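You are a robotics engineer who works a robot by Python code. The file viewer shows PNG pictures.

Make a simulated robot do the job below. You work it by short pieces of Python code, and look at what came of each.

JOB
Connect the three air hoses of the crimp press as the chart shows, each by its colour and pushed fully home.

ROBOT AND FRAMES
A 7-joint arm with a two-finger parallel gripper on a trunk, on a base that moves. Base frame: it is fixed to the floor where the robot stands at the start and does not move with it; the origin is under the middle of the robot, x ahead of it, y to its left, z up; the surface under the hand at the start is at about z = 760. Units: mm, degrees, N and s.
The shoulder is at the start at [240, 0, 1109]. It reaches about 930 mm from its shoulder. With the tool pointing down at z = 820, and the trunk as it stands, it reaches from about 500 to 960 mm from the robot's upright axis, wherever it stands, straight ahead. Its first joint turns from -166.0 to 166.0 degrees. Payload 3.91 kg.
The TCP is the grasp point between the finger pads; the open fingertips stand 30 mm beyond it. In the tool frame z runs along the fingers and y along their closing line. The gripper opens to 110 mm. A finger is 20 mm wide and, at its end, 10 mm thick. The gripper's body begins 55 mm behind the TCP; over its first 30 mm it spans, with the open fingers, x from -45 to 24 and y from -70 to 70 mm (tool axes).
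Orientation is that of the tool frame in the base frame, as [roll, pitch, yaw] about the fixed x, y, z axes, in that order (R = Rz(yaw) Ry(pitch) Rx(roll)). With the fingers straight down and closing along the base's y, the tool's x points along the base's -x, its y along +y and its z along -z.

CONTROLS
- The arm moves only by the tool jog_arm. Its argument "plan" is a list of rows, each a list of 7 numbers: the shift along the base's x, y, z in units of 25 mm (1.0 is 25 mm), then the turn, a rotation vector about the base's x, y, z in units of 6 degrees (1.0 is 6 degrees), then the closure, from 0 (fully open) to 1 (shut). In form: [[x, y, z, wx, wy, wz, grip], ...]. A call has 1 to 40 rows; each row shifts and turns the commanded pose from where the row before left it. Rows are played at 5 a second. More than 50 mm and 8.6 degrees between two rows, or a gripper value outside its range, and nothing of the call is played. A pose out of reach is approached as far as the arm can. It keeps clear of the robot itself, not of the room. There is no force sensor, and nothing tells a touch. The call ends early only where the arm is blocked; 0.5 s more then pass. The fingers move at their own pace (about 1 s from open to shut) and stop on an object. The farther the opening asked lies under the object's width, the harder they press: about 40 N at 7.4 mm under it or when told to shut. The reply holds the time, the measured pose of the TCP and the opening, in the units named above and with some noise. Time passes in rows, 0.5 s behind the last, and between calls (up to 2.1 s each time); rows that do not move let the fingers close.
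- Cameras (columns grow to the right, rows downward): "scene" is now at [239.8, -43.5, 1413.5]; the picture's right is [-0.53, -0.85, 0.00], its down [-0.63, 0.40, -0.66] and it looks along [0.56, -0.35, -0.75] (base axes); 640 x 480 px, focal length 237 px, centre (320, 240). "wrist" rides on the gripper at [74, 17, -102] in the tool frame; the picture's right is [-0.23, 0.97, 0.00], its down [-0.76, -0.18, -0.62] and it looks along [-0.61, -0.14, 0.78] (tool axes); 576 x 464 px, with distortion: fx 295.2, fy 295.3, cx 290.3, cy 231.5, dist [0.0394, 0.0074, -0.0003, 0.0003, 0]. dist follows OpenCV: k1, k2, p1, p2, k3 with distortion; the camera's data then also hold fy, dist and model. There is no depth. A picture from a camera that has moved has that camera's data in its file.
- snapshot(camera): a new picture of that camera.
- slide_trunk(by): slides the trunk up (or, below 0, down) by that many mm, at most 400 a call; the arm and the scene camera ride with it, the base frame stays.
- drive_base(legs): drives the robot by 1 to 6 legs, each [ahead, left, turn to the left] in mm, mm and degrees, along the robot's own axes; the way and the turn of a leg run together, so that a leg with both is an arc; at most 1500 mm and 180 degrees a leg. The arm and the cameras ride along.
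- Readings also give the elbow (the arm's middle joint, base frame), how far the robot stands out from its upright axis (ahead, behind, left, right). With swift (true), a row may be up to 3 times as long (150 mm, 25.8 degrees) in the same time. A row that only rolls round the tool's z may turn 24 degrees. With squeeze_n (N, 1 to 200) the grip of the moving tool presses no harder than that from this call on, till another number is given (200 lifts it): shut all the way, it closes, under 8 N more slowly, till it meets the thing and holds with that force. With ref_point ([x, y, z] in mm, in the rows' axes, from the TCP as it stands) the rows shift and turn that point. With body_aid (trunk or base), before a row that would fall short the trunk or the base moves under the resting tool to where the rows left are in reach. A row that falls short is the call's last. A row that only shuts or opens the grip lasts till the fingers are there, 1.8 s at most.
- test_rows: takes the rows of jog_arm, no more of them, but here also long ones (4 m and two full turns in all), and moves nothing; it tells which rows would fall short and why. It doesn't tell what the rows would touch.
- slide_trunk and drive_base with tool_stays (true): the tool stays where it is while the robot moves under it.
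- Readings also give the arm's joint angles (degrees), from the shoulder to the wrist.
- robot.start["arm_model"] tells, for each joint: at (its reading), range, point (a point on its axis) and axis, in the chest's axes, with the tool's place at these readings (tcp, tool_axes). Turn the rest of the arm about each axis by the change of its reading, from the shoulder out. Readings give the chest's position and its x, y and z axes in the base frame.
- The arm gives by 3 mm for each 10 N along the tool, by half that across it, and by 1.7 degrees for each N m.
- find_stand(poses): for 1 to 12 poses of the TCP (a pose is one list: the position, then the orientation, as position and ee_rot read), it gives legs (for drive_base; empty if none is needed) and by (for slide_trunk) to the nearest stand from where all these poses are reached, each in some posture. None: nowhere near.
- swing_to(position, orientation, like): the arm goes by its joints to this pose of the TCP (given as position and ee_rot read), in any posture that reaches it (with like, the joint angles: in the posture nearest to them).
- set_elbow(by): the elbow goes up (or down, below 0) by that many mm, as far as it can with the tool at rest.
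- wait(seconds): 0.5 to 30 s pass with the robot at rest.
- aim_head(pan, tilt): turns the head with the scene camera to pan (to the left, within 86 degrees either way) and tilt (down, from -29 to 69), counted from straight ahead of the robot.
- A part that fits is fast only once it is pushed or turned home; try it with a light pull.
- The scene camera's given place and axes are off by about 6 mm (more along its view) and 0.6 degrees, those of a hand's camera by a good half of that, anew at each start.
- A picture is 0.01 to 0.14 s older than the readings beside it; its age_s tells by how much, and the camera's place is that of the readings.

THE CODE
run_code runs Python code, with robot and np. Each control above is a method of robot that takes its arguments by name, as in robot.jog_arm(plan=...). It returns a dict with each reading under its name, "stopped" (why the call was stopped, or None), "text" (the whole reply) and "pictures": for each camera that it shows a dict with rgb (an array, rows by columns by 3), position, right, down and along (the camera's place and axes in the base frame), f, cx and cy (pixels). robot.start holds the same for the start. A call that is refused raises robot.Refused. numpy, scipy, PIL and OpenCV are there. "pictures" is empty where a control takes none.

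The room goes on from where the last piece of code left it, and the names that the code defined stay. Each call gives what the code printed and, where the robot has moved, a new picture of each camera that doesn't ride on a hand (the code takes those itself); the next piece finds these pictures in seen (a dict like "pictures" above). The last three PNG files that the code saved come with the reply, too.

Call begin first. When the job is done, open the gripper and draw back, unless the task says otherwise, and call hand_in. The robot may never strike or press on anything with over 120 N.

Request:
begin()

```text
The code runs in /workdir/runs/start0.
time: 0.0
position: [453.8, -358.9, 999.1]
ee_rot: [-180.0, 0.0, 180.0]
width: 109.9
joint angles: [2.2, 85.0, 71.7, 118.7, 85.5, 108.4, 59.1]
elbow: [597.2, -50.2, 1090.3]
trunk travel left (down, up): [-624.0, 59.0]
robot x, y, heading: [2.6, 1.1, 0.1]
stands out: [666.0, 340.0, 340.0, 428.0]
chest position: [139.4, -0.4, 1108.1]
chest axes: [[1.0, 0.0, 0.0], [0.0, 1.0, 0.0], [0.0, 0.0, 1.0]]
head pan, tilt: [-32.0, 48.4]
at 0 s; pictures: scene
```

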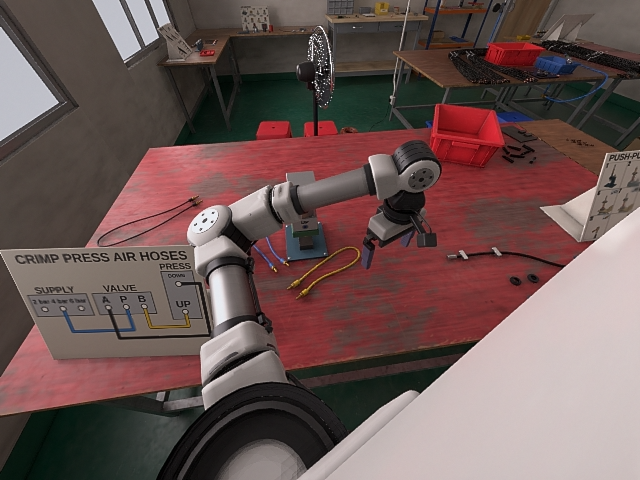

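```python
from PIL import Image
import cv2, json
print(robot.start.keys())
print(robot.start['arm_model'])
def sv(p,name,scale=2,crop=None):
    im=Image.fromarray(p['rgb'].astype(np.uint8))
    if crop: im=im.crop(crop)
    im=im.resize((int(im.width*scale),int(im.height*scale)),Image.LANCZOS)
    im.save(name)
r=robot.snapshot(camera='scene'); s0=r['pictures']['scene']
print({k:v for k,v in s0.items() if k!='rgb'})
sv(s0,'s.png',2.5)
r=robot.snapshot(camera='wrist'); w0=r['pictures']['wrist']
print({k:v for k,v in w0.items() if k!='rgb'})
sv(w0,'w.png',2)
print(r['text'])
```

```text
dict_keys(['stopped', 'text', 'time', 'position', 'ee_rot', 'width', 'joint angles', 'elbow', 'trunk travel left (down, up)', 'robot x, y, heading', 'stands out', 'chest position', 'chest axes', 'head pan, tilt', 'pictures', 'arm_model'])
{'at': [2.25, 85.02, 71.7, 118.72, 85.52, 108.42, 59.1], 'range': [[-164.0, 164.0], [-66.0, 124.0], [-147.0, 147.0], [2.0, 147.0], [-164.0, 164.0], [-115.0, 115.0], [-172.0, 172.0]], 'point': [[100.0, 0.0, 100.0], [100.0, 0.0, 0.0], [207.5, -4.2, -9.4], [458.0, -47.6, -20.2], [432.5, -158.7, 18.8], [313.3, -358.0, 96.2], [313.3, -358.0, 26.2]], 'axis': [[0.0, 0.0, -1.0], [-0.0392, -0.9992, 0.0], [0.9955, -0.0391, -0.0868], [-0.0947, -0.3105, -0.9459], [-0.4871, -0.8142, 0.316], [0.8581, -0.5134, 0.0], [0.0001, 0.0, -1.0]], 'slides': [False, False, False, False, False, False, False], 'tcp': [313.3, -358.0, -108.8], 'tool_axes': [[-1.0, -0.0001, -0.0001], [-0.0001, 1.0, 0.0], [0.0001, 0.0, -1.0]]}
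{'position': array([ 239.8,  -43.5, 1413.5]), 'right': array([-0.5293, -0.8484,  0.    ]), 'down': array([-0.6346,  0.3959, -0.6637]), 'along': array([ 0.5631, -0.3513, -0.748 ]), 'f': 237.3, 'cx': 320.0, 'cy': 240.0, 'age_s': 0.136}
{'position': array([ 379.6, -340.1, 1101.3]), 'right': array([2.280e-01, 9.737e-01, 2.000e-04]), 'down': array([ 0.7615, -0.1784,  0.6231]), 'along': array([ 0.6068, -0.142 , -0.782 ]), 'f': 295.2, 'cx': 290.3, 'cy': 231.5, 'fy': 295.3, 'dist': array([ 0.0394,  0.0074, -0.0003,  0.0003,  0.    ]), 'model': 'radial', 'age_s': 0.132}
taken
at 0 s; pictures: s.png, w.png
```

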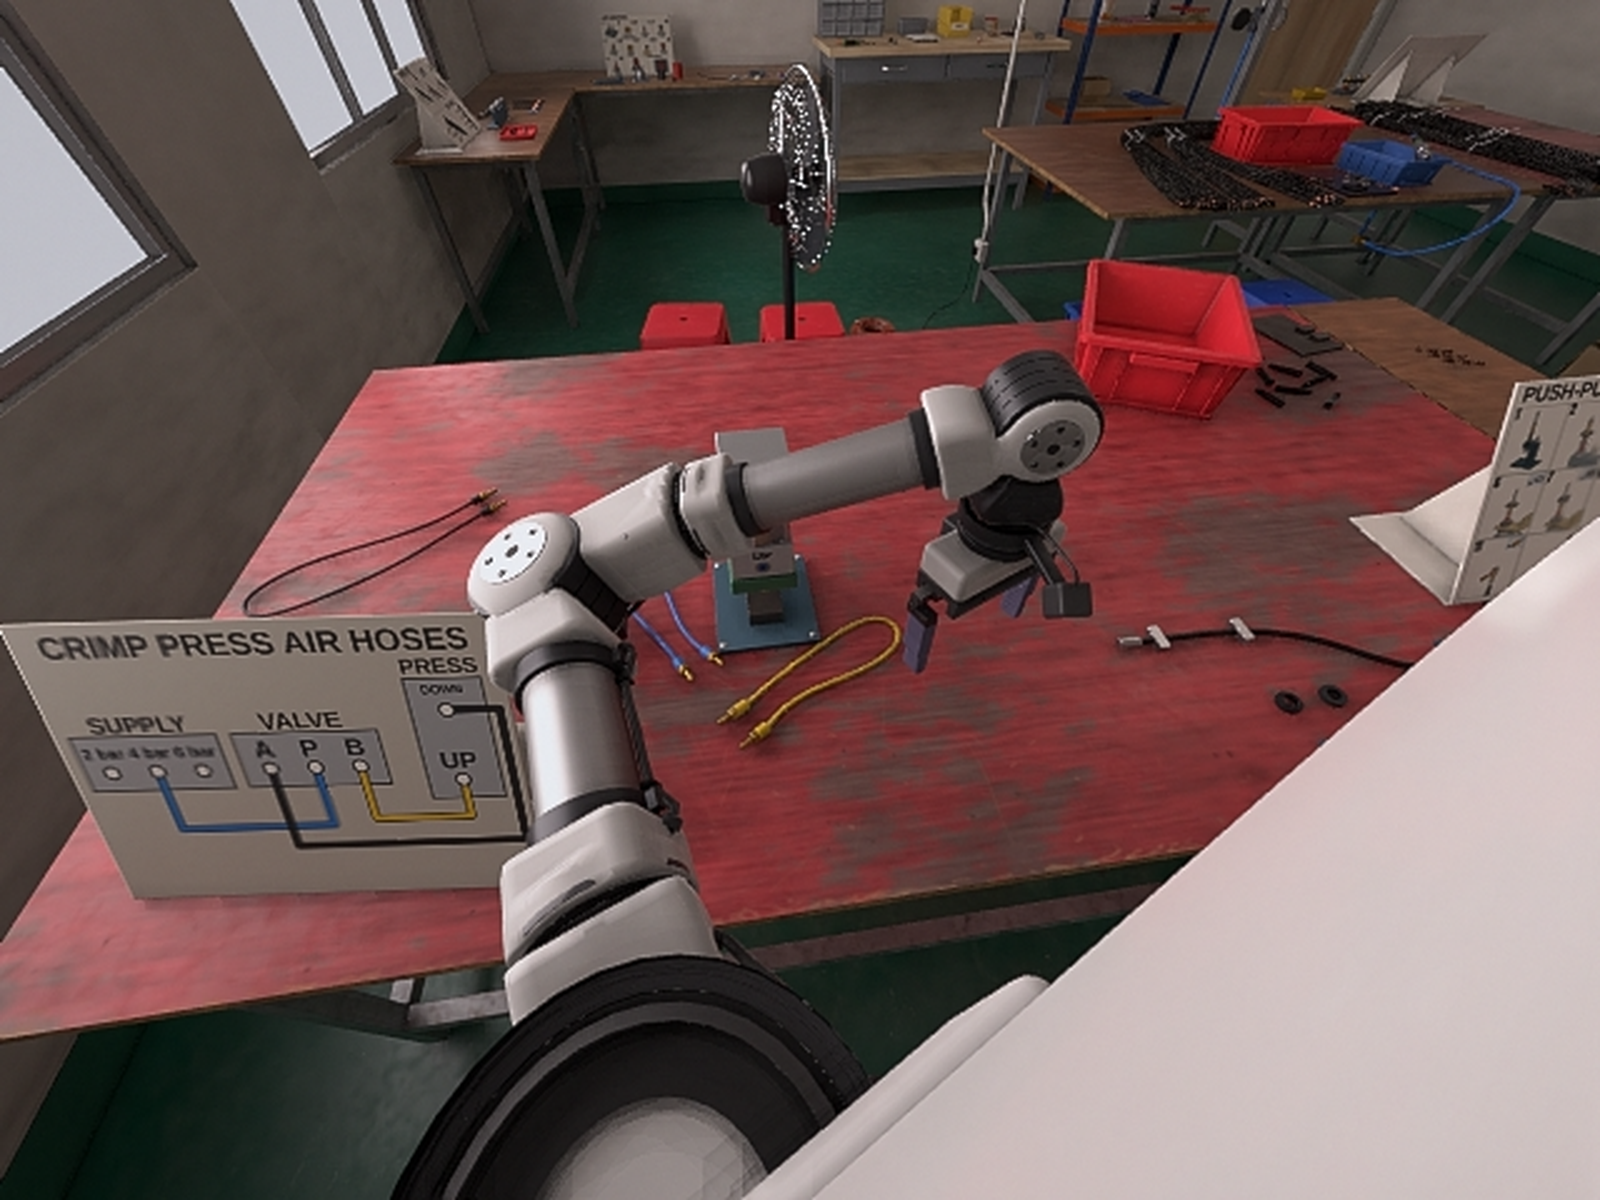

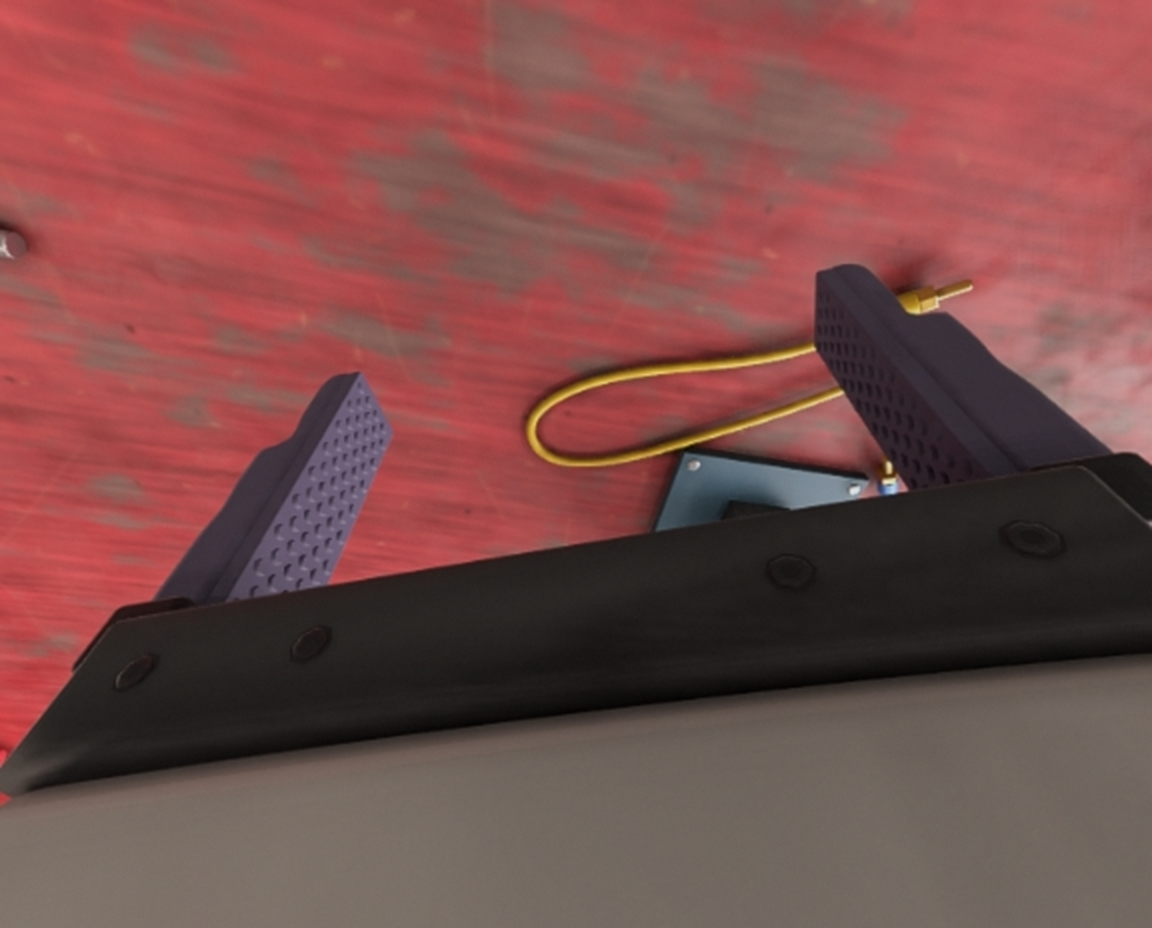

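```python
from scipy.spatial.transform import Rotation as Rot
np.set_printoptions(precision=1,suppress=True,linewidth=150)
def camR(p): return np.array([p['right'],p['down'],p['along']]).T
def K(p): return np.array([[p['f'],0,p['cx']],[0,p.get('fy',p['f']),p['cy']],[0,0,1.]])
def ray(p,u,v):
    d=np.array(p.get('dist',np.zeros(5)),float)
    xy=cv2.undistortPoints(np.array([[[u,v]]],float),K(p),d)[0,0]
    w=camR(p)@np.array([xy[0],xy[1],1.]); return np.array(p['position'],float),w/np.linalg.norm(w)
def onz(p,u,v,z=760):
    o,d=ray(p,u,v); return o+d*(z-o[2])/d[2]
def proj(p,X):
    X=np.atleast_2d(X).astype(float)
    c=(X-p['position'])@camR(p)
    uv,_=cv2.projectPoints(c,np.zeros(3),np.zeros(3),K(p),np.array(p.get('dist',np.zeros(5)),float))
    return uv[:,0]
def tri(obs):
    A=np.zeros((3,3));b=np.zeros(3)
    for p,u,v in obs:
        o,d=ray(p,u,v); M=np.eye(3)-np.outer(d,d); A+=M;b+=M@o
    X=np.linalg.solve(A,b)
    return X,[np.round(proj(p,X)[0]-[u,v],1).tolist() for p,u,v in obs]
for n,(u,v) in dict(edgeL=(0,1040),edgeR=(1190,850),chartL=(135,898),chartR=(500,888),pressFL=(718,648),pressFR=(820,638),pressBR=(805,555),y1=(722,720),y2=(745,745),yloop=(895,625),b1=(690,680),b2=(720,665),k1=(495,492),k2=(505,505),kloop=(245,605),farL=(372,370),farR=(1080,320)).items():
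    print(n,onz(s0,u/2.5,v/2.5))
```

```text
edgeL [664.6 528.9 760. ]
edgeR [ 206.6 -515.5  760. ]
chartL [746.  439.1 760. ]
chartR [559.  121.3 760. ]
pressFL [ 716.6 -208.2  760. ]
pressFR [ 656.9 -336.6  760. ]
pressBR [ 808.2 -407.4  760. ]
y1 [ 613.4 -161.8  760. ]
y2 [ 568.  -169.8  760. ]
yloop [ 620.1 -439.7  760. ]
b1 [ 689.  -153.2  760. ]
b2 [ 689.6 -197.6  760. ]
k1 [1230.5  -30.2  760. ]
k2 [1184.8  -36.2  760. ]
kloop [1152.9  343.   760. ]
farL [1826.    99.4  760. ]
farR [ 1160.9 -1454.3   760. ]
at 0 s; pictures: none, as the robot has not moved
```

```python
ST={'r':robot.start,'g':0.0}
def Rm(e): return Rot.from_euler('xyz',e,degrees=True).as_matrix()
def eul(R): return Rot.from_matrix(R).as_euler('xyz',degrees=True)
def cur():
    r=ST['r']; return np.array(r['position'],float),Rm(r['ee_rot'])
def upd(r,quiet=False):
    if 'position' in r: ST['r']=r
    if not quiet:
        print('t',r.get('time'),'pos',r.get('position'),'rot',r.get('ee_rot'),'w',r.get('width'),'stop',r.get('stopped'))
        print('   q',r.get('joint angles'),'elbow',r.get('elbow'))
    return r
def mkrows(p0,R0,p1,R1,g,step=25,astep=6,n=None):
    dp=np.array(p1,float)-p0; rv=Rot.from_matrix(R1@R0.T).as_rotvec(degrees=True)
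    if n is None: n=int(max(1,np.ceil(np.linalg.norm(dp)/step),np.ceil(np.linalg.norm(rv)/astep)))
    return [list(map(float,list(dp/n/25)+list(rv/n/6)+[g]))]*n
def play(rows,quiet=False,**kw):
    for i in range(0,len(rows),40):
        r=upd(robot.jog_arm(plan=rows[i:i+40],**kw),quiet)
        if r['stopped']:
            print('STOPPED',r['text']); break
    return r
def goto(p=None,R=None,g=None,step=25,astep=6,quiet=False,**kw):
    p0,R0=cur()
    if g is not None: ST['g']=g
    return play(mkrows(p0,R0,p0 if p is None else p,R0 if R is None else R,ST['g'],step,astep),quiet,**kw)
def test(p=None,R=None):
    p0,R0=cur()
    r=robot.test_rows(plan=mkrows(p0,R0,p0 if p is None else p,R0 if R is None else R,ST['g'],40,8)); print(r['text']); return r
def snap(c='wrist'):
    r=robot.snapshot(camera=c); p=r['pictures'][c]
    p['tcp']=cur(); return p
test([400,-640,1100])
r=goto([400,-640,1100])
print(r['text'])
s1=snap('scene'); sv(s1,'s.png',2.5)
```

```text
every row is in reach
t 3.1 pos [399.6, -638.3, 1099.8] rot [179.8, -0.1, -179.9] w 109.9 stop None
   q [51.0, 105.1, 83.9, 48.1, 82.5, 104.7, 79.1] elbow [429.6, -291.4, 1209.1]
time: 3.1
position: [399.6, -638.3, 1099.8]
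ee_rot: [179.8, -0.1, -179.9]
width: 109.9
joint angles: [51.0, 105.1, 83.9, 48.1, 82.5, 104.7, 79.1]
elbow: [429.6, -291.4, 1209.1]
joints allow a turn about the tool's z of: [90.0, -250.0]
trunk travel left (down, up): [-624.0, 59.0]
robot x, y, heading: [2.6, 1.1, 0.1]
stands out: [494.0, 340.0, 340.0, 709.0]
chest position: [139.3, 0.2, 1112.7]
chest axes: [[1.0, 0.0001, 0.0], [-0.0001, 1.0, -0.0001], [0.0, 0.0001, 1.0]]
head pan, tilt: [-32.0, 48.4]
at 3 s; pictures: scene, s.png
```

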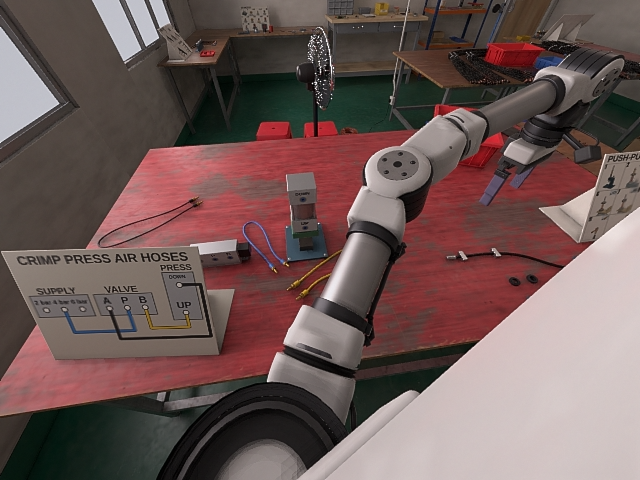

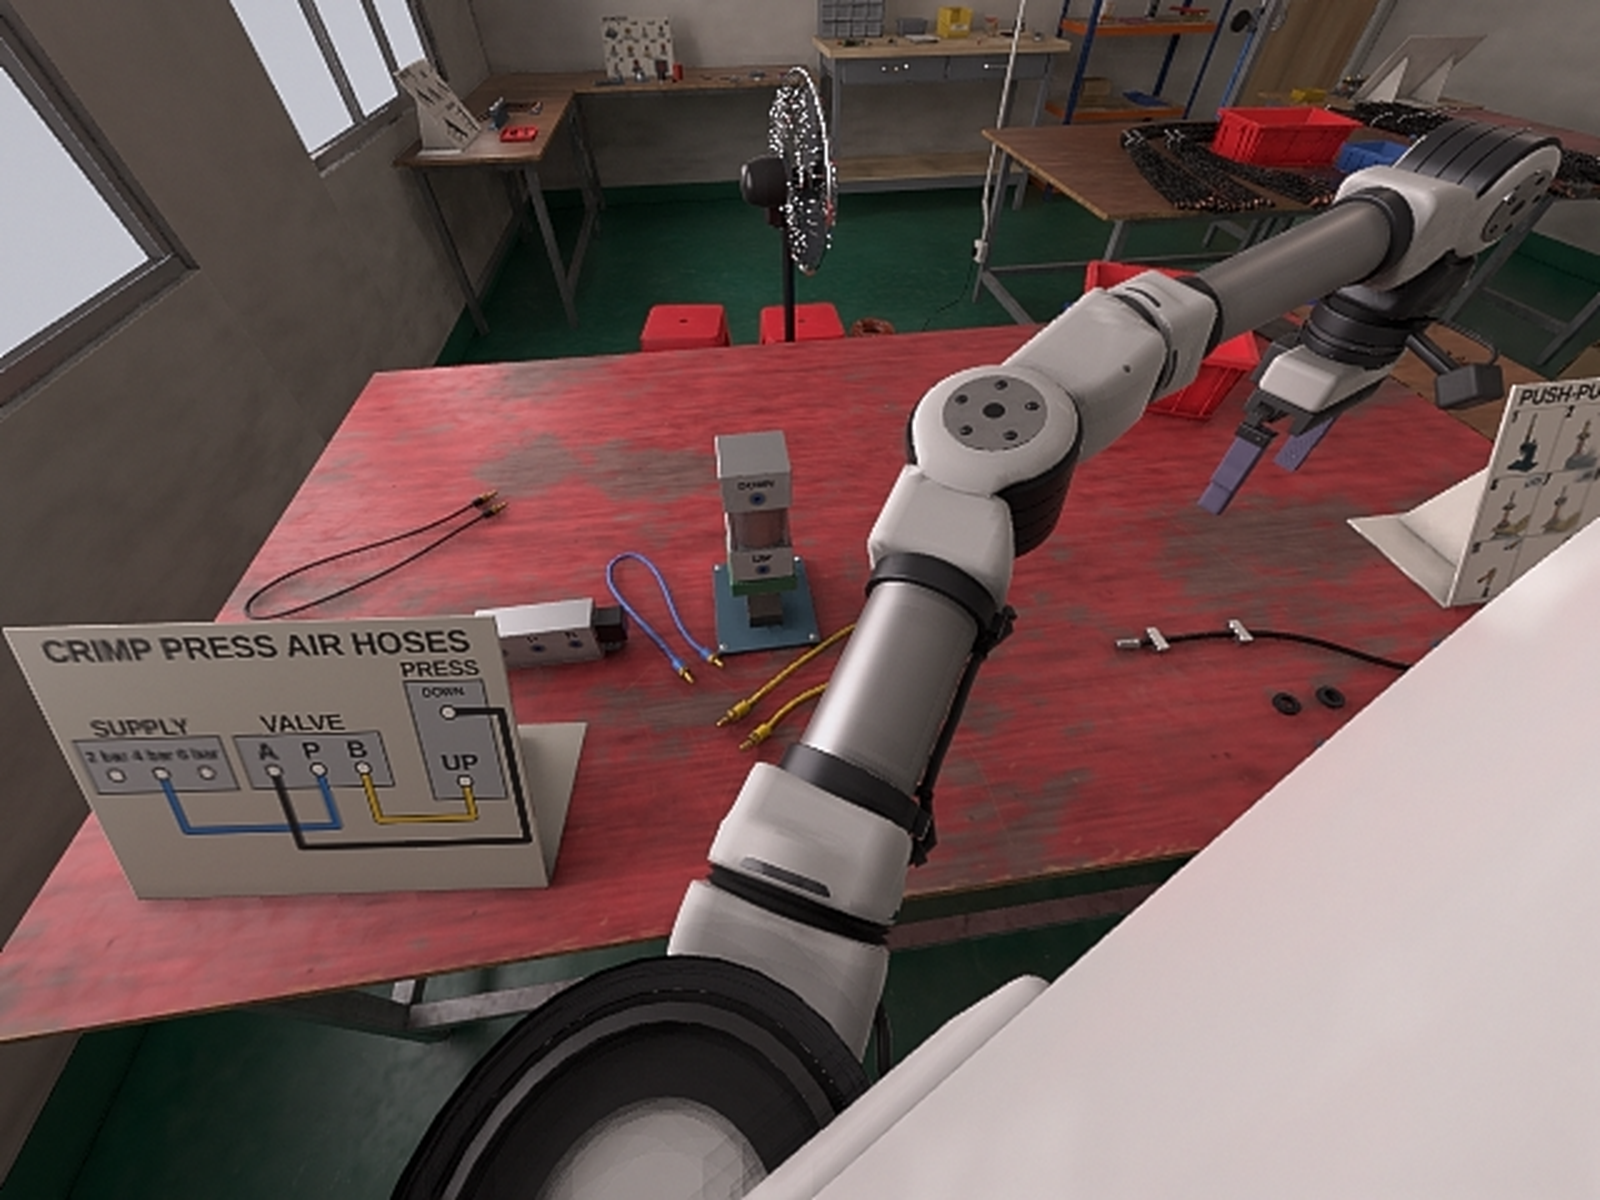

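```python
P=lambda u,v,z=760:onz(s1,u/2.5,v/2.5,z)
a=P(137,898);b=P(550,887);print(a,b,np.linalg.norm(a-b),P(587,724))
for z in (950,980,1000,1020,1040,1060):
    c=P(4,628,z);d=P(497,617,z);print(z,c,d,np.linalg.norm(c-d))
print('valve',P(505,672),P(603,660))
for z in (950,1000,1050): print(z,P(718,482,z),P(790,477,z),P(783,431,z))
sv(s1,'s.png',5,crop=(170,160,370,310))
sv(s1,'s2.png',5,crop=(0,235,240,365))
```

```text
[748.1 440.4 760. ] [534.6  78.1 760. ] 420.5527306381865 [700.  -16.7 760. ]
950 [985.8 440.  950. ] [736.9  13.5 950. ] 493.92677151560844
980 [938. 409. 980.] [705.    9.8 980. ] 462.24448982762846
1000 [ 906.1  388.4 1000. ] [ 683.7    7.4 1000. ] 441.1229687023084
1020 [ 874.2  367.7 1020. ] [ 662.5    4.9 1020. ] 420.0014475769885
1040 [ 842.3  347.  1040. ] [ 641.2    2.5 1040. ] 398.8799264516684
1060 [ 810.4  326.3 1060. ] [ 620.     0.1 1060. ] 377.7584053263484
valve [834.5  50.7 760. ] [784.2 -67.3 760. ]
950 [ 818.7 -281.   950. ] [ 778.9 -364.6  950. ] [ 874.9 -411.5  950. ]
1000 [ 756.8 -255.6 1000. ] [ 721.3 -330.3 1000. ] [ 807.  -372.1 1000. ]
1050 [ 694.9 -230.2 1050. ] [ 663.6 -295.9 1050. ] [ 739.1 -332.8 1050. ]
at 3 s; pictures: s.png, s2.png
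```

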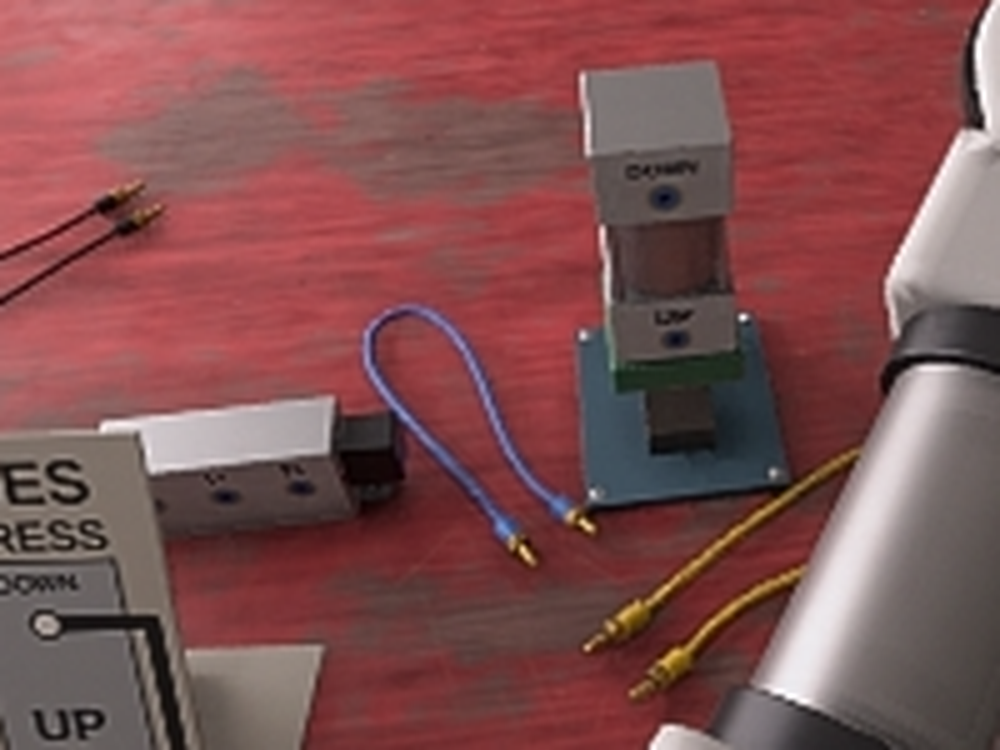

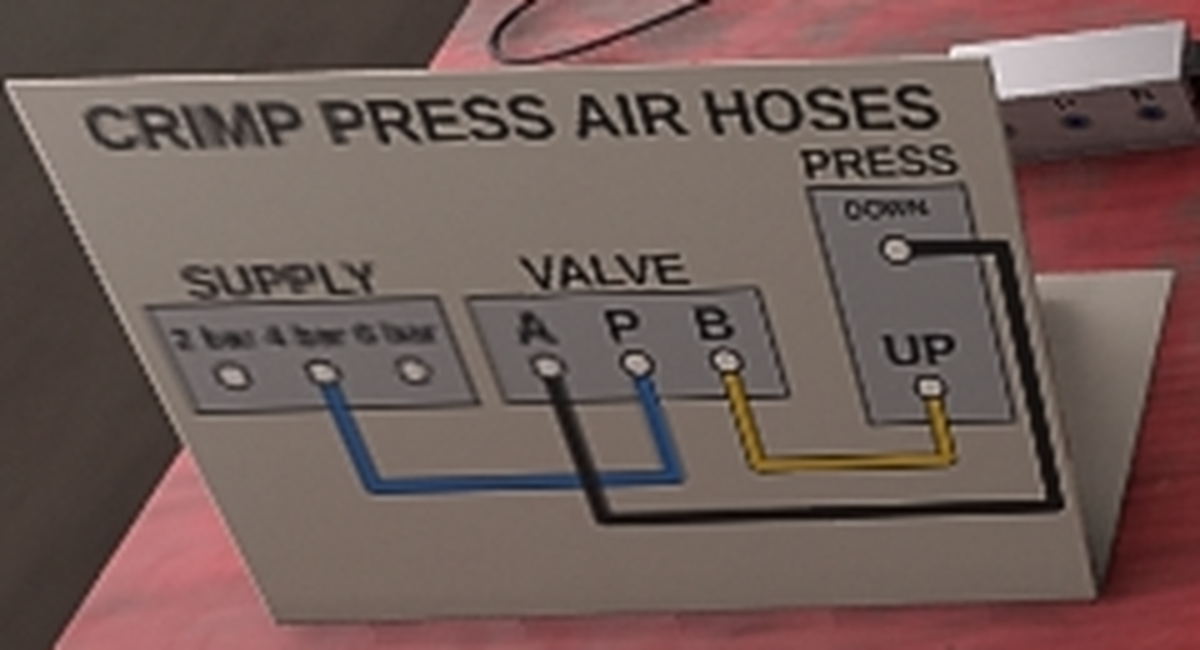

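```python
AM=robot.start['arm_model']
def fk(q,chest=None,cax=None):
    r=ST['r']
    chest=np.array(r['chest position'] if chest is None else chest,float); C=np.array(r['chest axes'] if cax is None else cax,float).T
    R=np.eye(3);t=np.zeros(3);pts=[];axs=[]
    for i in range(7):
        p=np.array(AM['point'][i]);a=np.array(AM['axis'][i]);a=a/np.linalg.norm(a)
        pts.append(R@p+t);axs.append(R@a)
        Ri=Rot.from_rotvec(a*np.radians(q[i]-AM['at'][i])).as_matrix()
        t=R@(p-Ri@p)+t;R=R@Ri
    tcp=R@np.array(AM['tcp'])+t; Rt=R@np.array(AM['tool_axes']).T
    return C@tcp+chest,C@Rt,np.array(pts)@C.T+chest,np.array(axs)@C.T
x=fk(ST['r']['joint angles']);print(x[0],eul(x[1]));print(x[2])
def Rdown(psi,tilt=0,side=0):
    # camera looks along heading psi; tilt>0: fingers lean toward heading; side>0 fingers lean to left
    R=Rm([180,0,180])
    return Rot.from_euler('z',psi,degrees=True).as_matrix()@Rot.from_euler('x',side,degrees=True).as_matrix()@Rot.from_euler('y',-tilt,degrees=True).as_matrix()@R
print(Rdown(0,20))
r=robot.slide_trunk(by=50);upd(r)
test([700,-200,1160],Rdown(-10))
```

```text
[ 399.1 -638.2 1099.7] [ 179.8   -0.  -180. ]
[[ 239.3    0.2 1212.7]
 [ 239.3    0.2 1112.7]
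 [ 304.9  -80.8 1140.8]
 [ 430.2 -291.2 1210.1]
 [ 443.7 -406.2 1243.4]
 [ 399.2 -638.9 1304.7]
 [ 399.1 -638.7 1234.7]]
[[-0.9  0.   0.3]
 [ 0.   1.   0. ]
 [-0.3  0.  -0.9]]
t 4.3 pos [399.5, -638.6, 1149.2] rot [-180.0, 0.1, -180.0] w 109.9 stop None
   q [51.1, 105.2, 83.6, 47.9, 82.7, 104.8, 79.2] elbow [430.5, -292.6, 1257.2]
every row is in reach
at 4 s; pictures: scene
```

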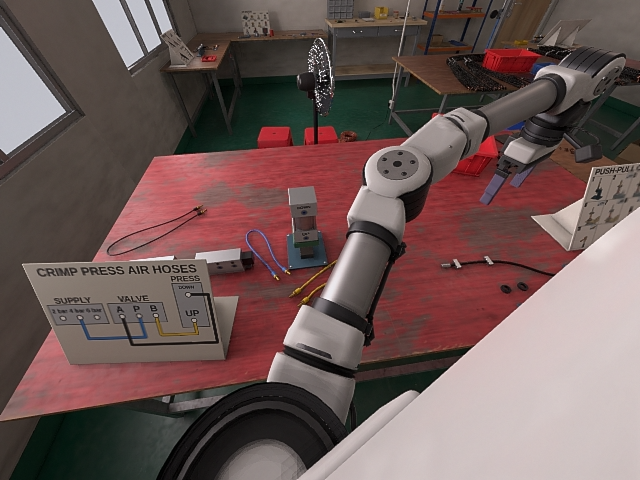

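```python
goto([700,-200,1160],Rdown(-10))
w1=snap(); sv(w1,'w1.png',2)
goto([820,60,1130],Rdown(10,10))
w2=snap(); sv(w2,'w2.png',2)
```

```text
t 9.1 pos [700.5, -199.6, 1160.3] rot [-179.8, -0.2, 170.2] w 109.9 stop None
   q [-26.2, 106.1, 74.6, 94.3, 72.1, 103.3, 117.4] elbow [564.4, 119.5, 1273.5]
t 12.0 pos [818.3, 56.7, 1129.1] rot [179.9, 10.0, -170.3] w 109.9 stop None
   q [-50.0, 101.6, 77.3, 86.9, 86.4, 96.4, 132.1] elbow [493.1, 243.6, 1246.5]
at 12 s; pictures: scene, w1.png, w2.png
```

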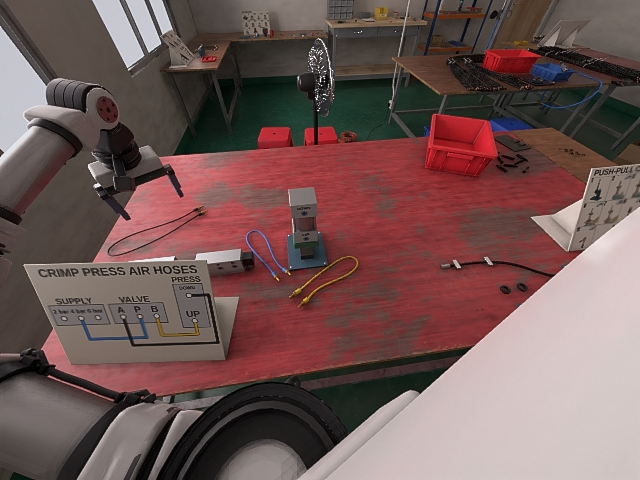

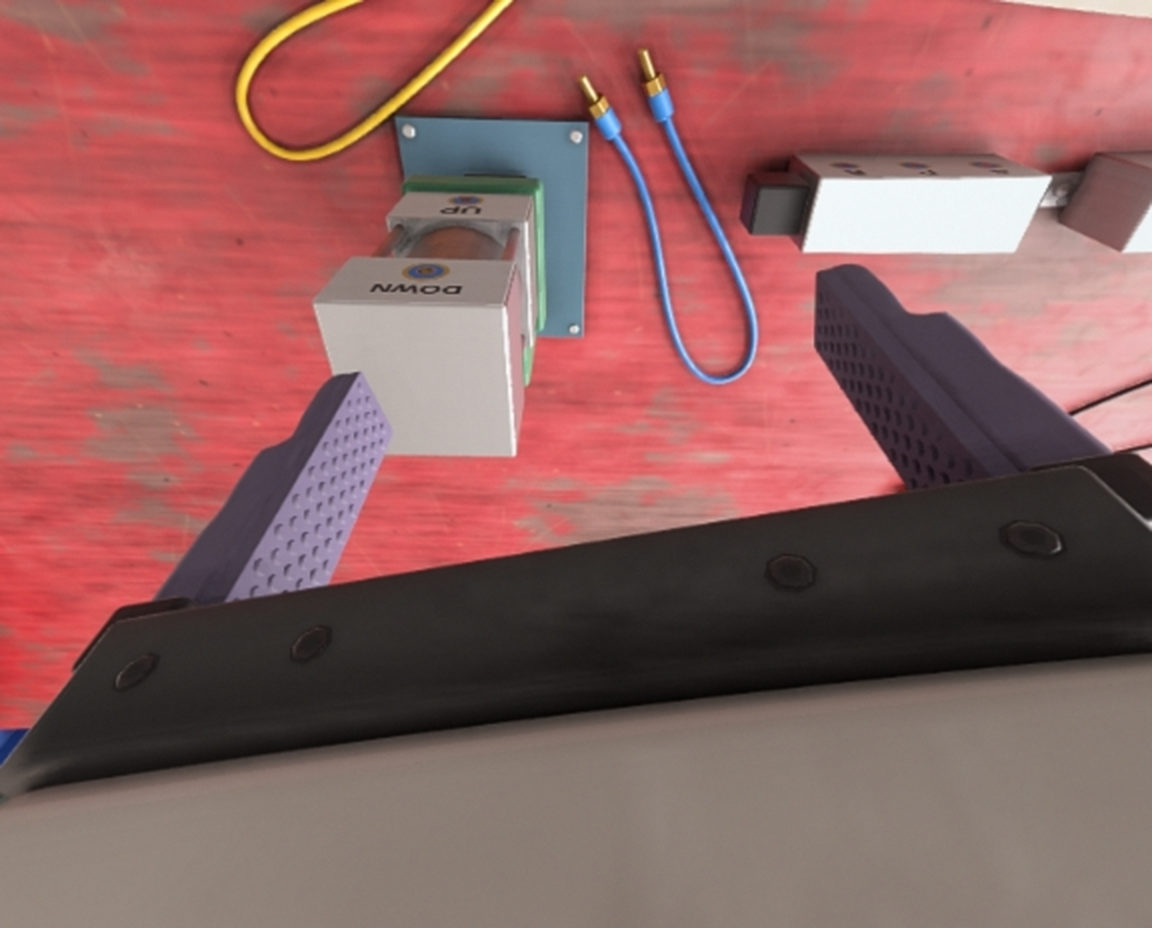

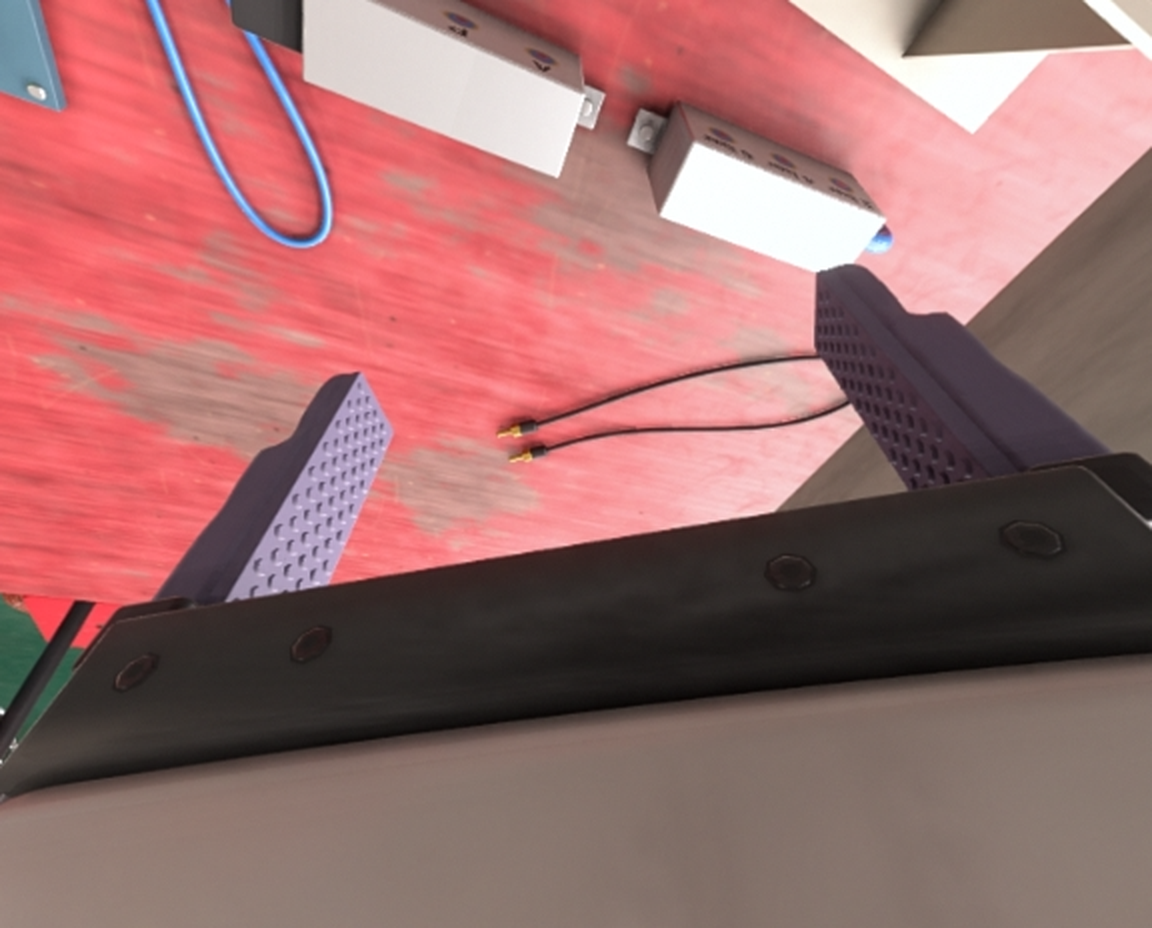

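```python
s2=seen['scene']
goto([800,130,1085],Rdown(-20,-10))
w3=snap(); sv(w3,'w3.png',2)
goto([740,-60,1085],Rdown(-10,-10))
w4=snap(); sv(w4,'w4.png',2)
goto([600,-230,1085],Rdown(-15,0))
w5=snap(); sv(w5,'w5.png',2)
```

```text
t 13.7 pos [799.7, 129.6, 1088.8] rot [179.6, -9.9, 160.7] w 109.9 stop None
   q [-47.8, 94.5, 75.6, 73.9, 88.7, 114.8, 172.3] elbow [507.9, 240.6, 1193.1]
t 15.7 pos [742.3, -58.3, 1082.9] rot [-179.9, -9.9, 169.5] w 109.9 stop None
   q [-39.9, 103.6, 85.1, 90.8, 69.6, 101.8, 137.5] elbow [529.7, 196.4, 1251.0]
t 18.0 pos [600.4, -231.9, 1085.1] rot [179.9, 0.1, 165.3] w 109.9 stop None
   q [-27.8, 109.6, 81.8, 114.6, 69.0, 89.1, 106.6] elbow [555.9, 127.9, 1282.1]
at 18 s; pictures: scene, w3.png, w4.png, w5.png
```

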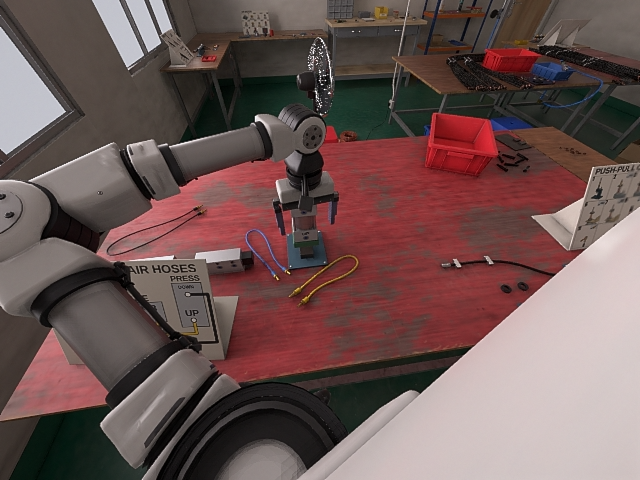

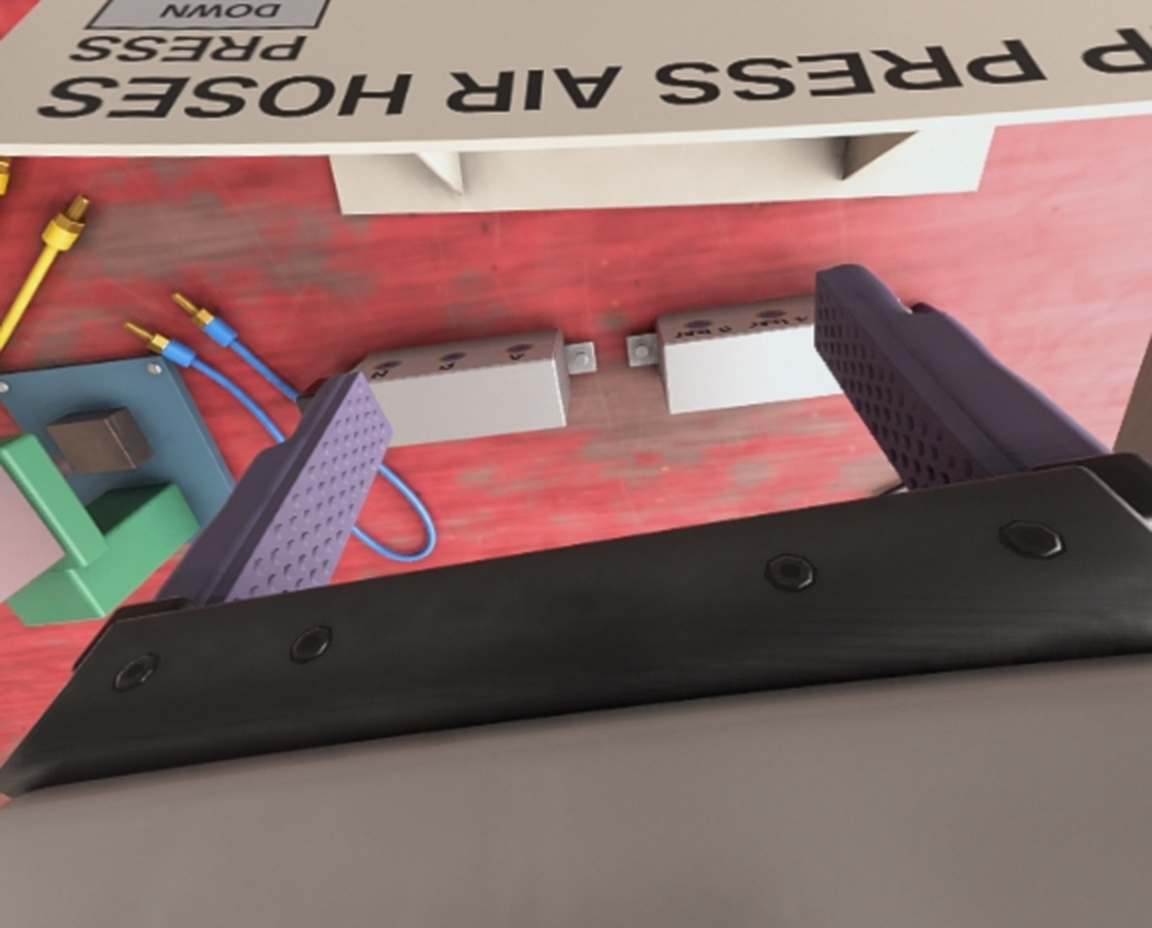

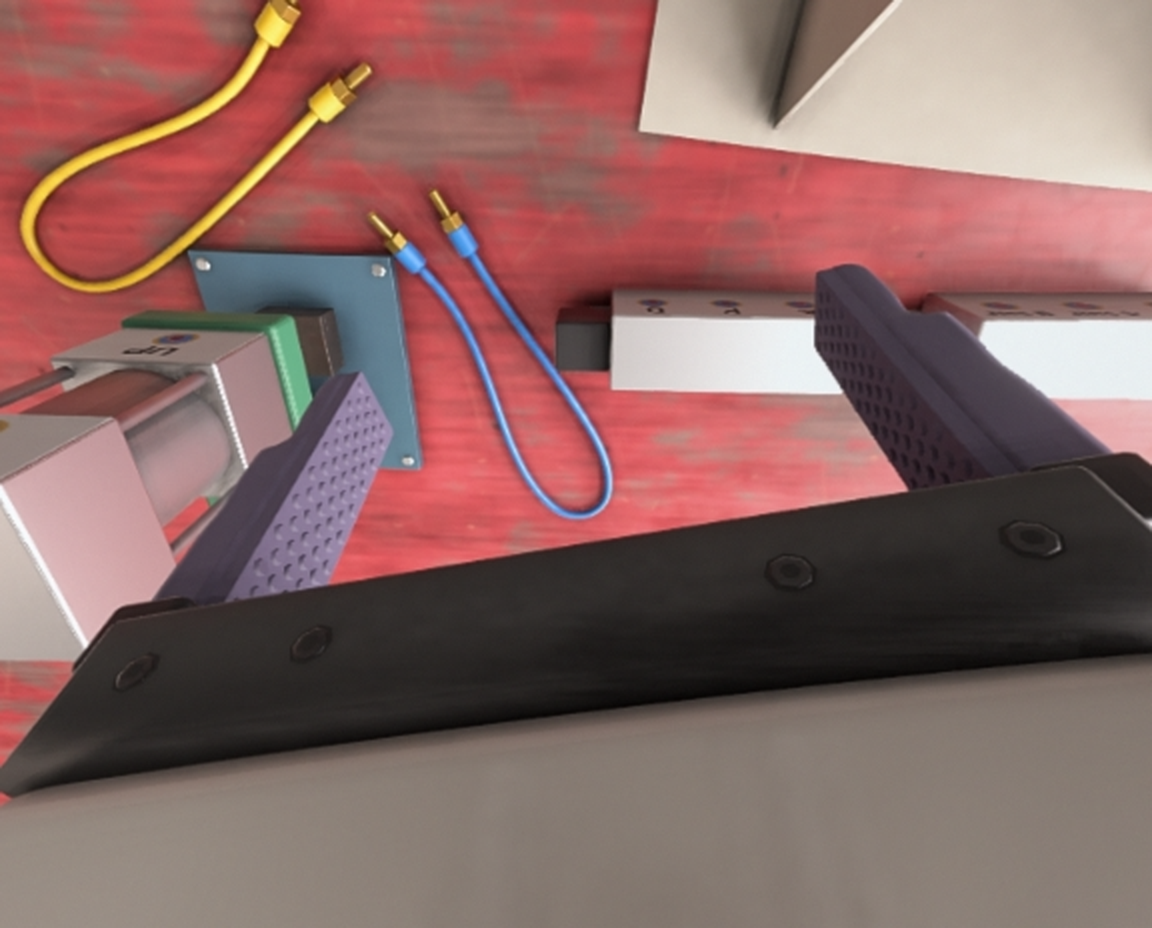

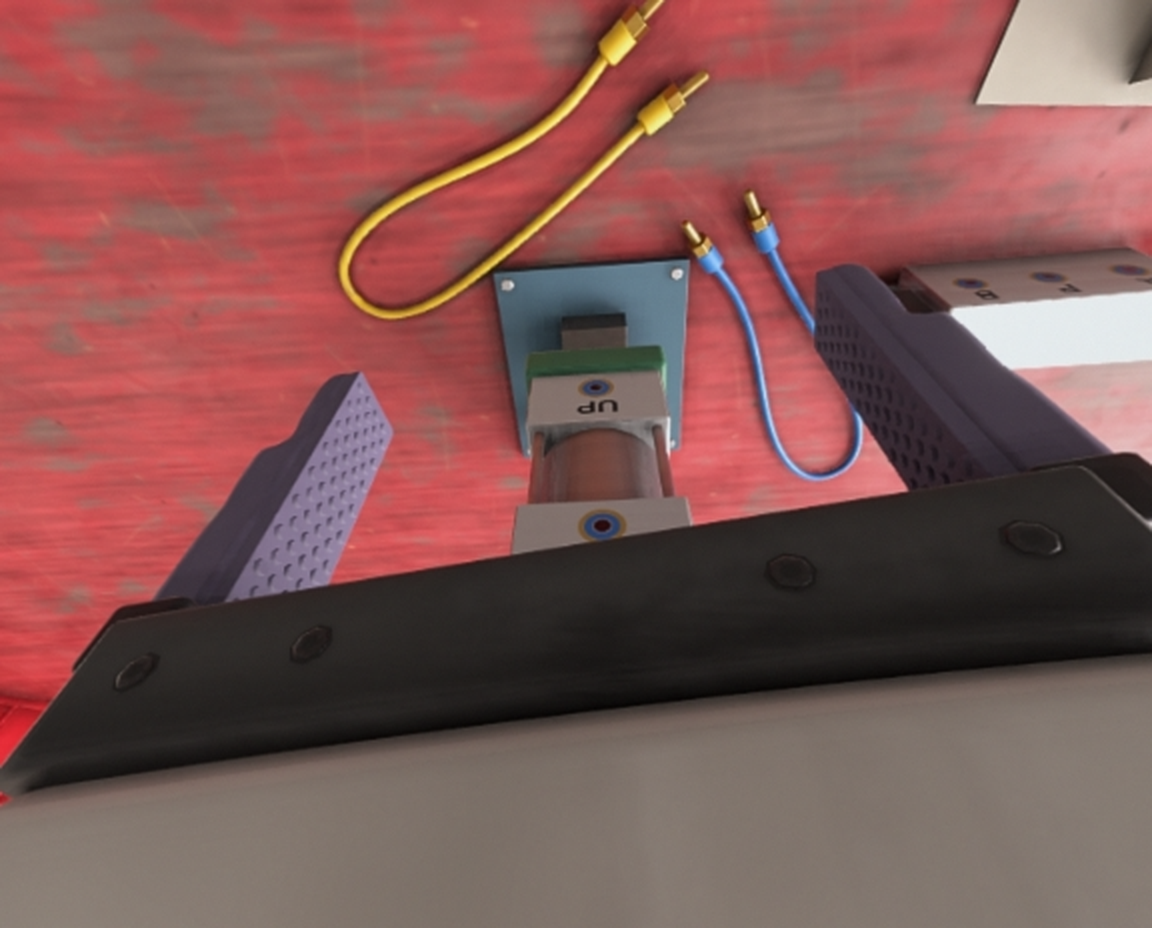

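```python
def T2(*o): return tri([(p,u/2-.25,v/2-.25) for p,u,v in o])
obs={'B':[(w1,845,166),(w3,388,363),(w4,654,302),(w5,969,284)],
'P':[(w1,914,166),(w2,460,20),(w3,453,357),(w4,727,303),(w5,1047,277)],
'A':[(w1,985,165),(w2,541,56),(w3,519,349),(w4,801,305),(w5,1128,270)],
'6':[(w2,719,134),(w3,698,324),(w4,1002,306)],
'4':[(w2,783,160),(w3,771,314),(w4,1080,307)],
'UP':[(w1,465,201),(w4,174,340),(w5,596,387)],
'DOWN':[(w1,426,271),(w5,602,526)],
'boltFL':[(w1,576,136),(w3,155,369),(w4,379,270),(w5,677,273)],
'boltFR':[(w1,408,131),(w3,3,387),(w4,203,264),(w5,508,285)],
'boltBL':[(w1,573,329),(w2,36,92),(w4,408,461),(w5,674,444)],
'chartbaseR':[(w3,342,214),(w4,640,131),(w5,976,103)],
'chartbaseL':[(w3,977,190),(w2,975,132)],
'b1tip':[(w1,644,51),(w3,176,295),(w4,435,192),(w5,750,193)],
'b2tip':[(w1,584,78),(w3,127,326),(w4,372,214),(w5,686,223)],
'y1tip':[(w3,83,198),(w4,368,68),(w5,706,76)],
'valveTopBL':[(w1,1016,251),(w2,558,176),(w3,565,426)],
'valveTopFL':[(w1,1051,176),(w2,584,94),(w3,556,357)],
'valveTopBR':[(w1,802,252),(w2,304,78),(w4,611,389)],
'supTopBR':[(w1,1122,251),(w2,659,214),(w3,671,414)],
'supTopFR':[(w2,693,140),(w3,664,343),(w4,985,320)],
}
PT={}
for k,o in obs.items():
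    X,e=T2(*o);PT[k]=X;print(k,X,e)
print(onz(w2,249,217,767),onz(w2,254,230,767))
print(tri([(s0,489/2.5,615/2.5),(s1,497/2.5,617/2.5)]))
sv(s2,'s.png',5,crop=(0,170,260,380))
```

```text
B [794.1 -39.  798.2] [[-0.6, -0.7], [0.6, 1.3], [-0.3, -0.3], [1.0, -0.6]]
P [813.6   4.5 798.6] [[-0.6, -0.5], [0.3, -0.1], [0.3, 0.5], [-0.4, 0.0], [0.8, 0.1]]
A [833.2  48.3 798.9] [[-0.8, -0.2], [0.1, 0.1], [0.3, 0.2], [-0.3, -0.5], [0.8, 0.4]]
6 [883.3 161.5 799.3] [[1.1, 0.0], [-0.4, 0.8], [-0.7, -0.4]]
4 [904.9 206.9 795.1] [[-0.2, 0.0], [0.2, 0.6], [0.2, -0.8]]
UP [ 691.3 -269.6  902.8] [[-0.8, 0.0], [0.5, -0.6], [0.4, 0.5]]
DOWN [ 691.3 -269.2 1011.8] [[-0.9, 0.5], [0.8, -0.5]]
boltFL [ 706.4 -208.8  770.5] [[-0.8, -0.1], [0.1, 0.3], [0.3, -0.1], [0.5, -0.2]]
boltFR [ 656.8 -320.6  770.2] [[-0.7, 0.1], [-0.4, 0.4], [0.8, 0.2], [0.4, -0.7]]
boltBL [ 844.3 -268.9  774.5] [[0.4, 0.2], [-0.8, -0.1], [0.4, -0.1], [-0.4, -0.1]]
chartbaseR [699.1 -11.9 761.3] [[0.5, 0.7], [-0.5, -0.8], [0.3, -0.0]]
chartbaseL [912.3 352.5 762. ] [[0.0, 0.3], [0.1, -0.2]]
b1tip [ 678.5 -146.9  772.9] [[-0.8, -0.2], [0.6, 0.7], [-0.3, -0.4], [0.8, -0.4]]
b2tip [ 675.1 -190.2  778.9] [[-1.5, -0.5], [0.2, -0.3], [0.3, 0.5], [1.2, 0.1]]
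y1tip [ 605.1 -150.8  767.8] [[0.7, 1.4], [-0.2, -0.6], [0.2, -1.2]]
valveTopBL [887.4  53.3 832.9] [[-0.1, -0.1], [0.2, 0.0], [-0.1, 0.2]]
valveTopFL [844.9  73.2 828.5] [[-0.4, -0.3], [1.1, -0.4], [-0.3, 1.0]]
valveTopBR [828.2 -82.6 831.7] [[-0.2, -0.2], [-0.3, 0.5], [0.4, -0.2]]
supTopBR [918.  119.  830.8] [[-0.3, -0.1], [0.4, 0.3], [-0.3, 0.1]]
supTopFR [873.8 138.1 829.3] [[0.6, -0.4], [0.0, 1.1], [-0.3, -0.6]]
[1178.5  -35.5  767. ] [1221.1  -31.   767. ]
(array([ 381.9,  -26.4, 1282.8]), [[0.5, -1.5], [-0.5, 1.4]])
at 18 s; pictures: s.png
```

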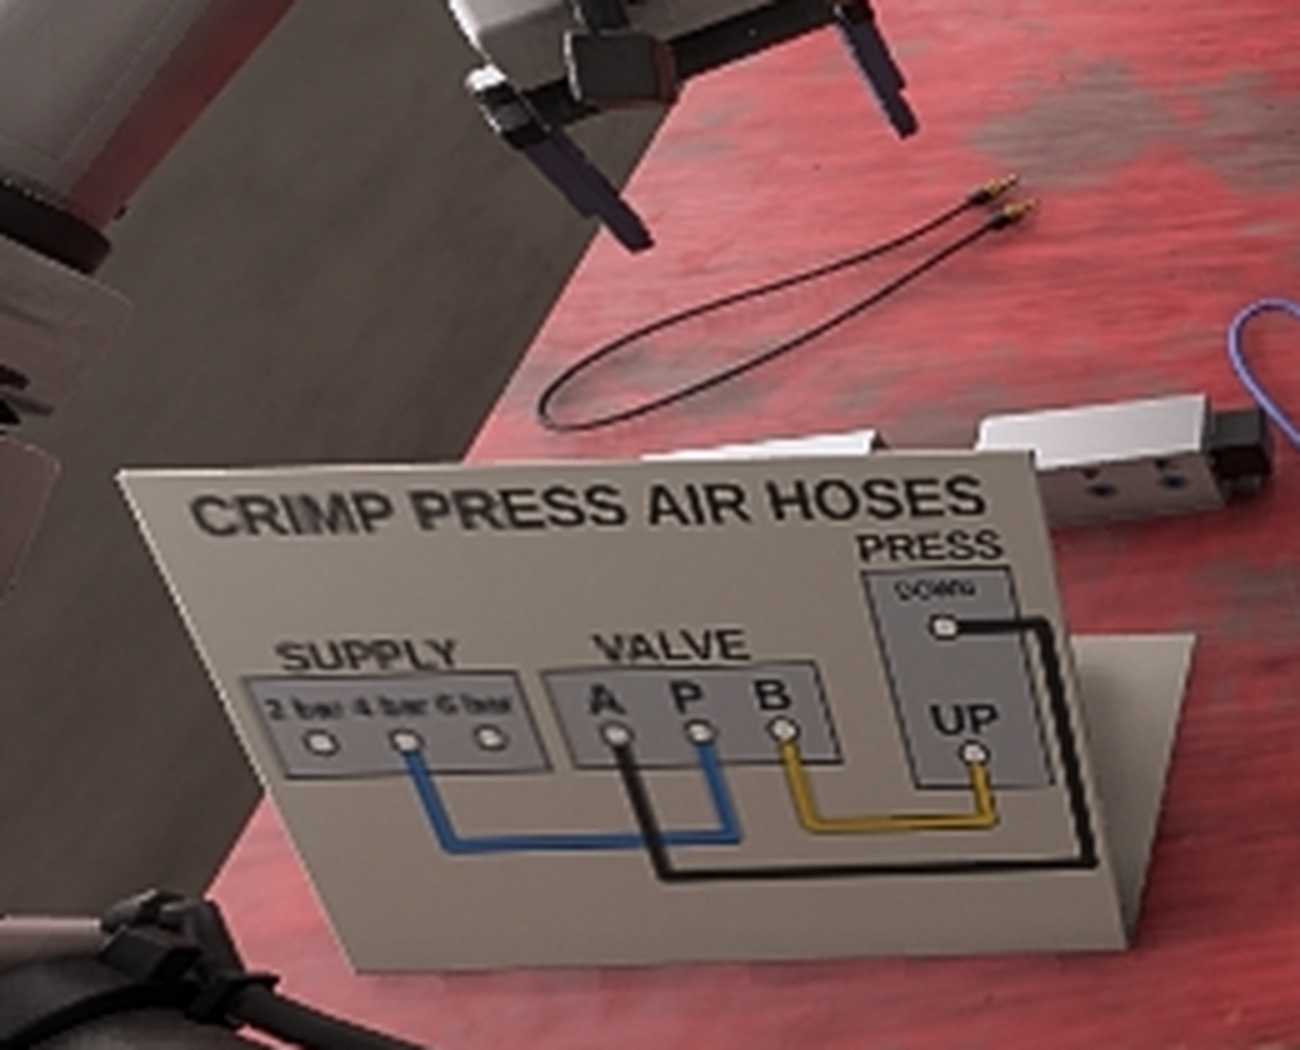

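```python
PH=-24.1
TM=Rot.from_euler('z',PH,degrees=True).as_matrix()   # table->base
def tb(x): return np.array(x,float)@TM      # base->table
def bt(x): return np.array(x,float)@TM.T    # table->base
for k in PT: print(k,tb(PT[k]))
for z in (100,150,200,300): print(z,tb(onz(s0,900/2.5,935/2.5,z)),tb(onz(s0,1150/2.5,893/2.5,z)),tb(onz(s0,470/2.5,1005/2.5,z)))
for u,v in [(0,1040),(600,940),(900,893),(1190,850)]: print('edge',tb(onz(s0,u/2.5,v/2.5)))
for tilt in (0,30):
    r=robot.find_stand(poses=[[1178,-10,790]+list(eul(Rdown(PH,tilt)))]);print(r['text'])
sv(s2,'s.png',4,crop=(0,320,320,480))
sv(s2,'s2.png',4,crop=(250,320,520,480))
```

```text
B [740.8 288.6 798.2]
P [740.9 336.3 798.6]
A [740.8 384.3 798.9]
6 [740.4 508.1 799.3]
4 [741.5 558.3 795.1]
UP [741.1  36.2 902.8]
DOWN [ 740.9   36.5 1011.8]
boltFL [730.   97.9 770.5]
boltFR [730.4 -24.5 770.2]
boltBL [880.5  99.3 774.5]
chartbaseR [643.  274.7 761.3]
chartbaseL [688.8 694.3 762. ]
b1tip [679.3 143.  772.9]
b2tip [693.9 102.  778.9]
y1tip [613.9 109.4 767.8]
valveTopBL [788.2 411.  832.9]
valveTopFL [741.4 411.8 828.5]
valveTopBR [789.7 262.7 831.7]
supTopBR [789.4 483.4 830.8]
supTopFR [741.2 482.8 829.3]
100 [ 489.4 -175.7  100. ] [ 494.1 -704.5  100. ] [485.7 637.9 100. ]
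150 [ 479.7 -166.8  150. ] [ 484.3 -675.4  150. ] [476.2 615.8 150. ]
200 [ 470.1 -157.9  200. ] [ 474.5 -646.4  200. ] [466.7 593.8 200. ]
300 [ 450.9 -140.1  300. ] [ 454.9 -588.3  300. ] [447.8 549.6 300. ]
edge [390.7 754.2 760. ]
edge [398.2 233.  760. ]
edge [399.7 -67.7 760. ]
edge [ 399.  -386.2  760. ]
legs: None
by: None
legs: [[225.0, 300.0, 0.0], [0.0, 0.0, -15.0]]
by: -200.0
at 18 s; pictures: scene, s.png, s2.png
```

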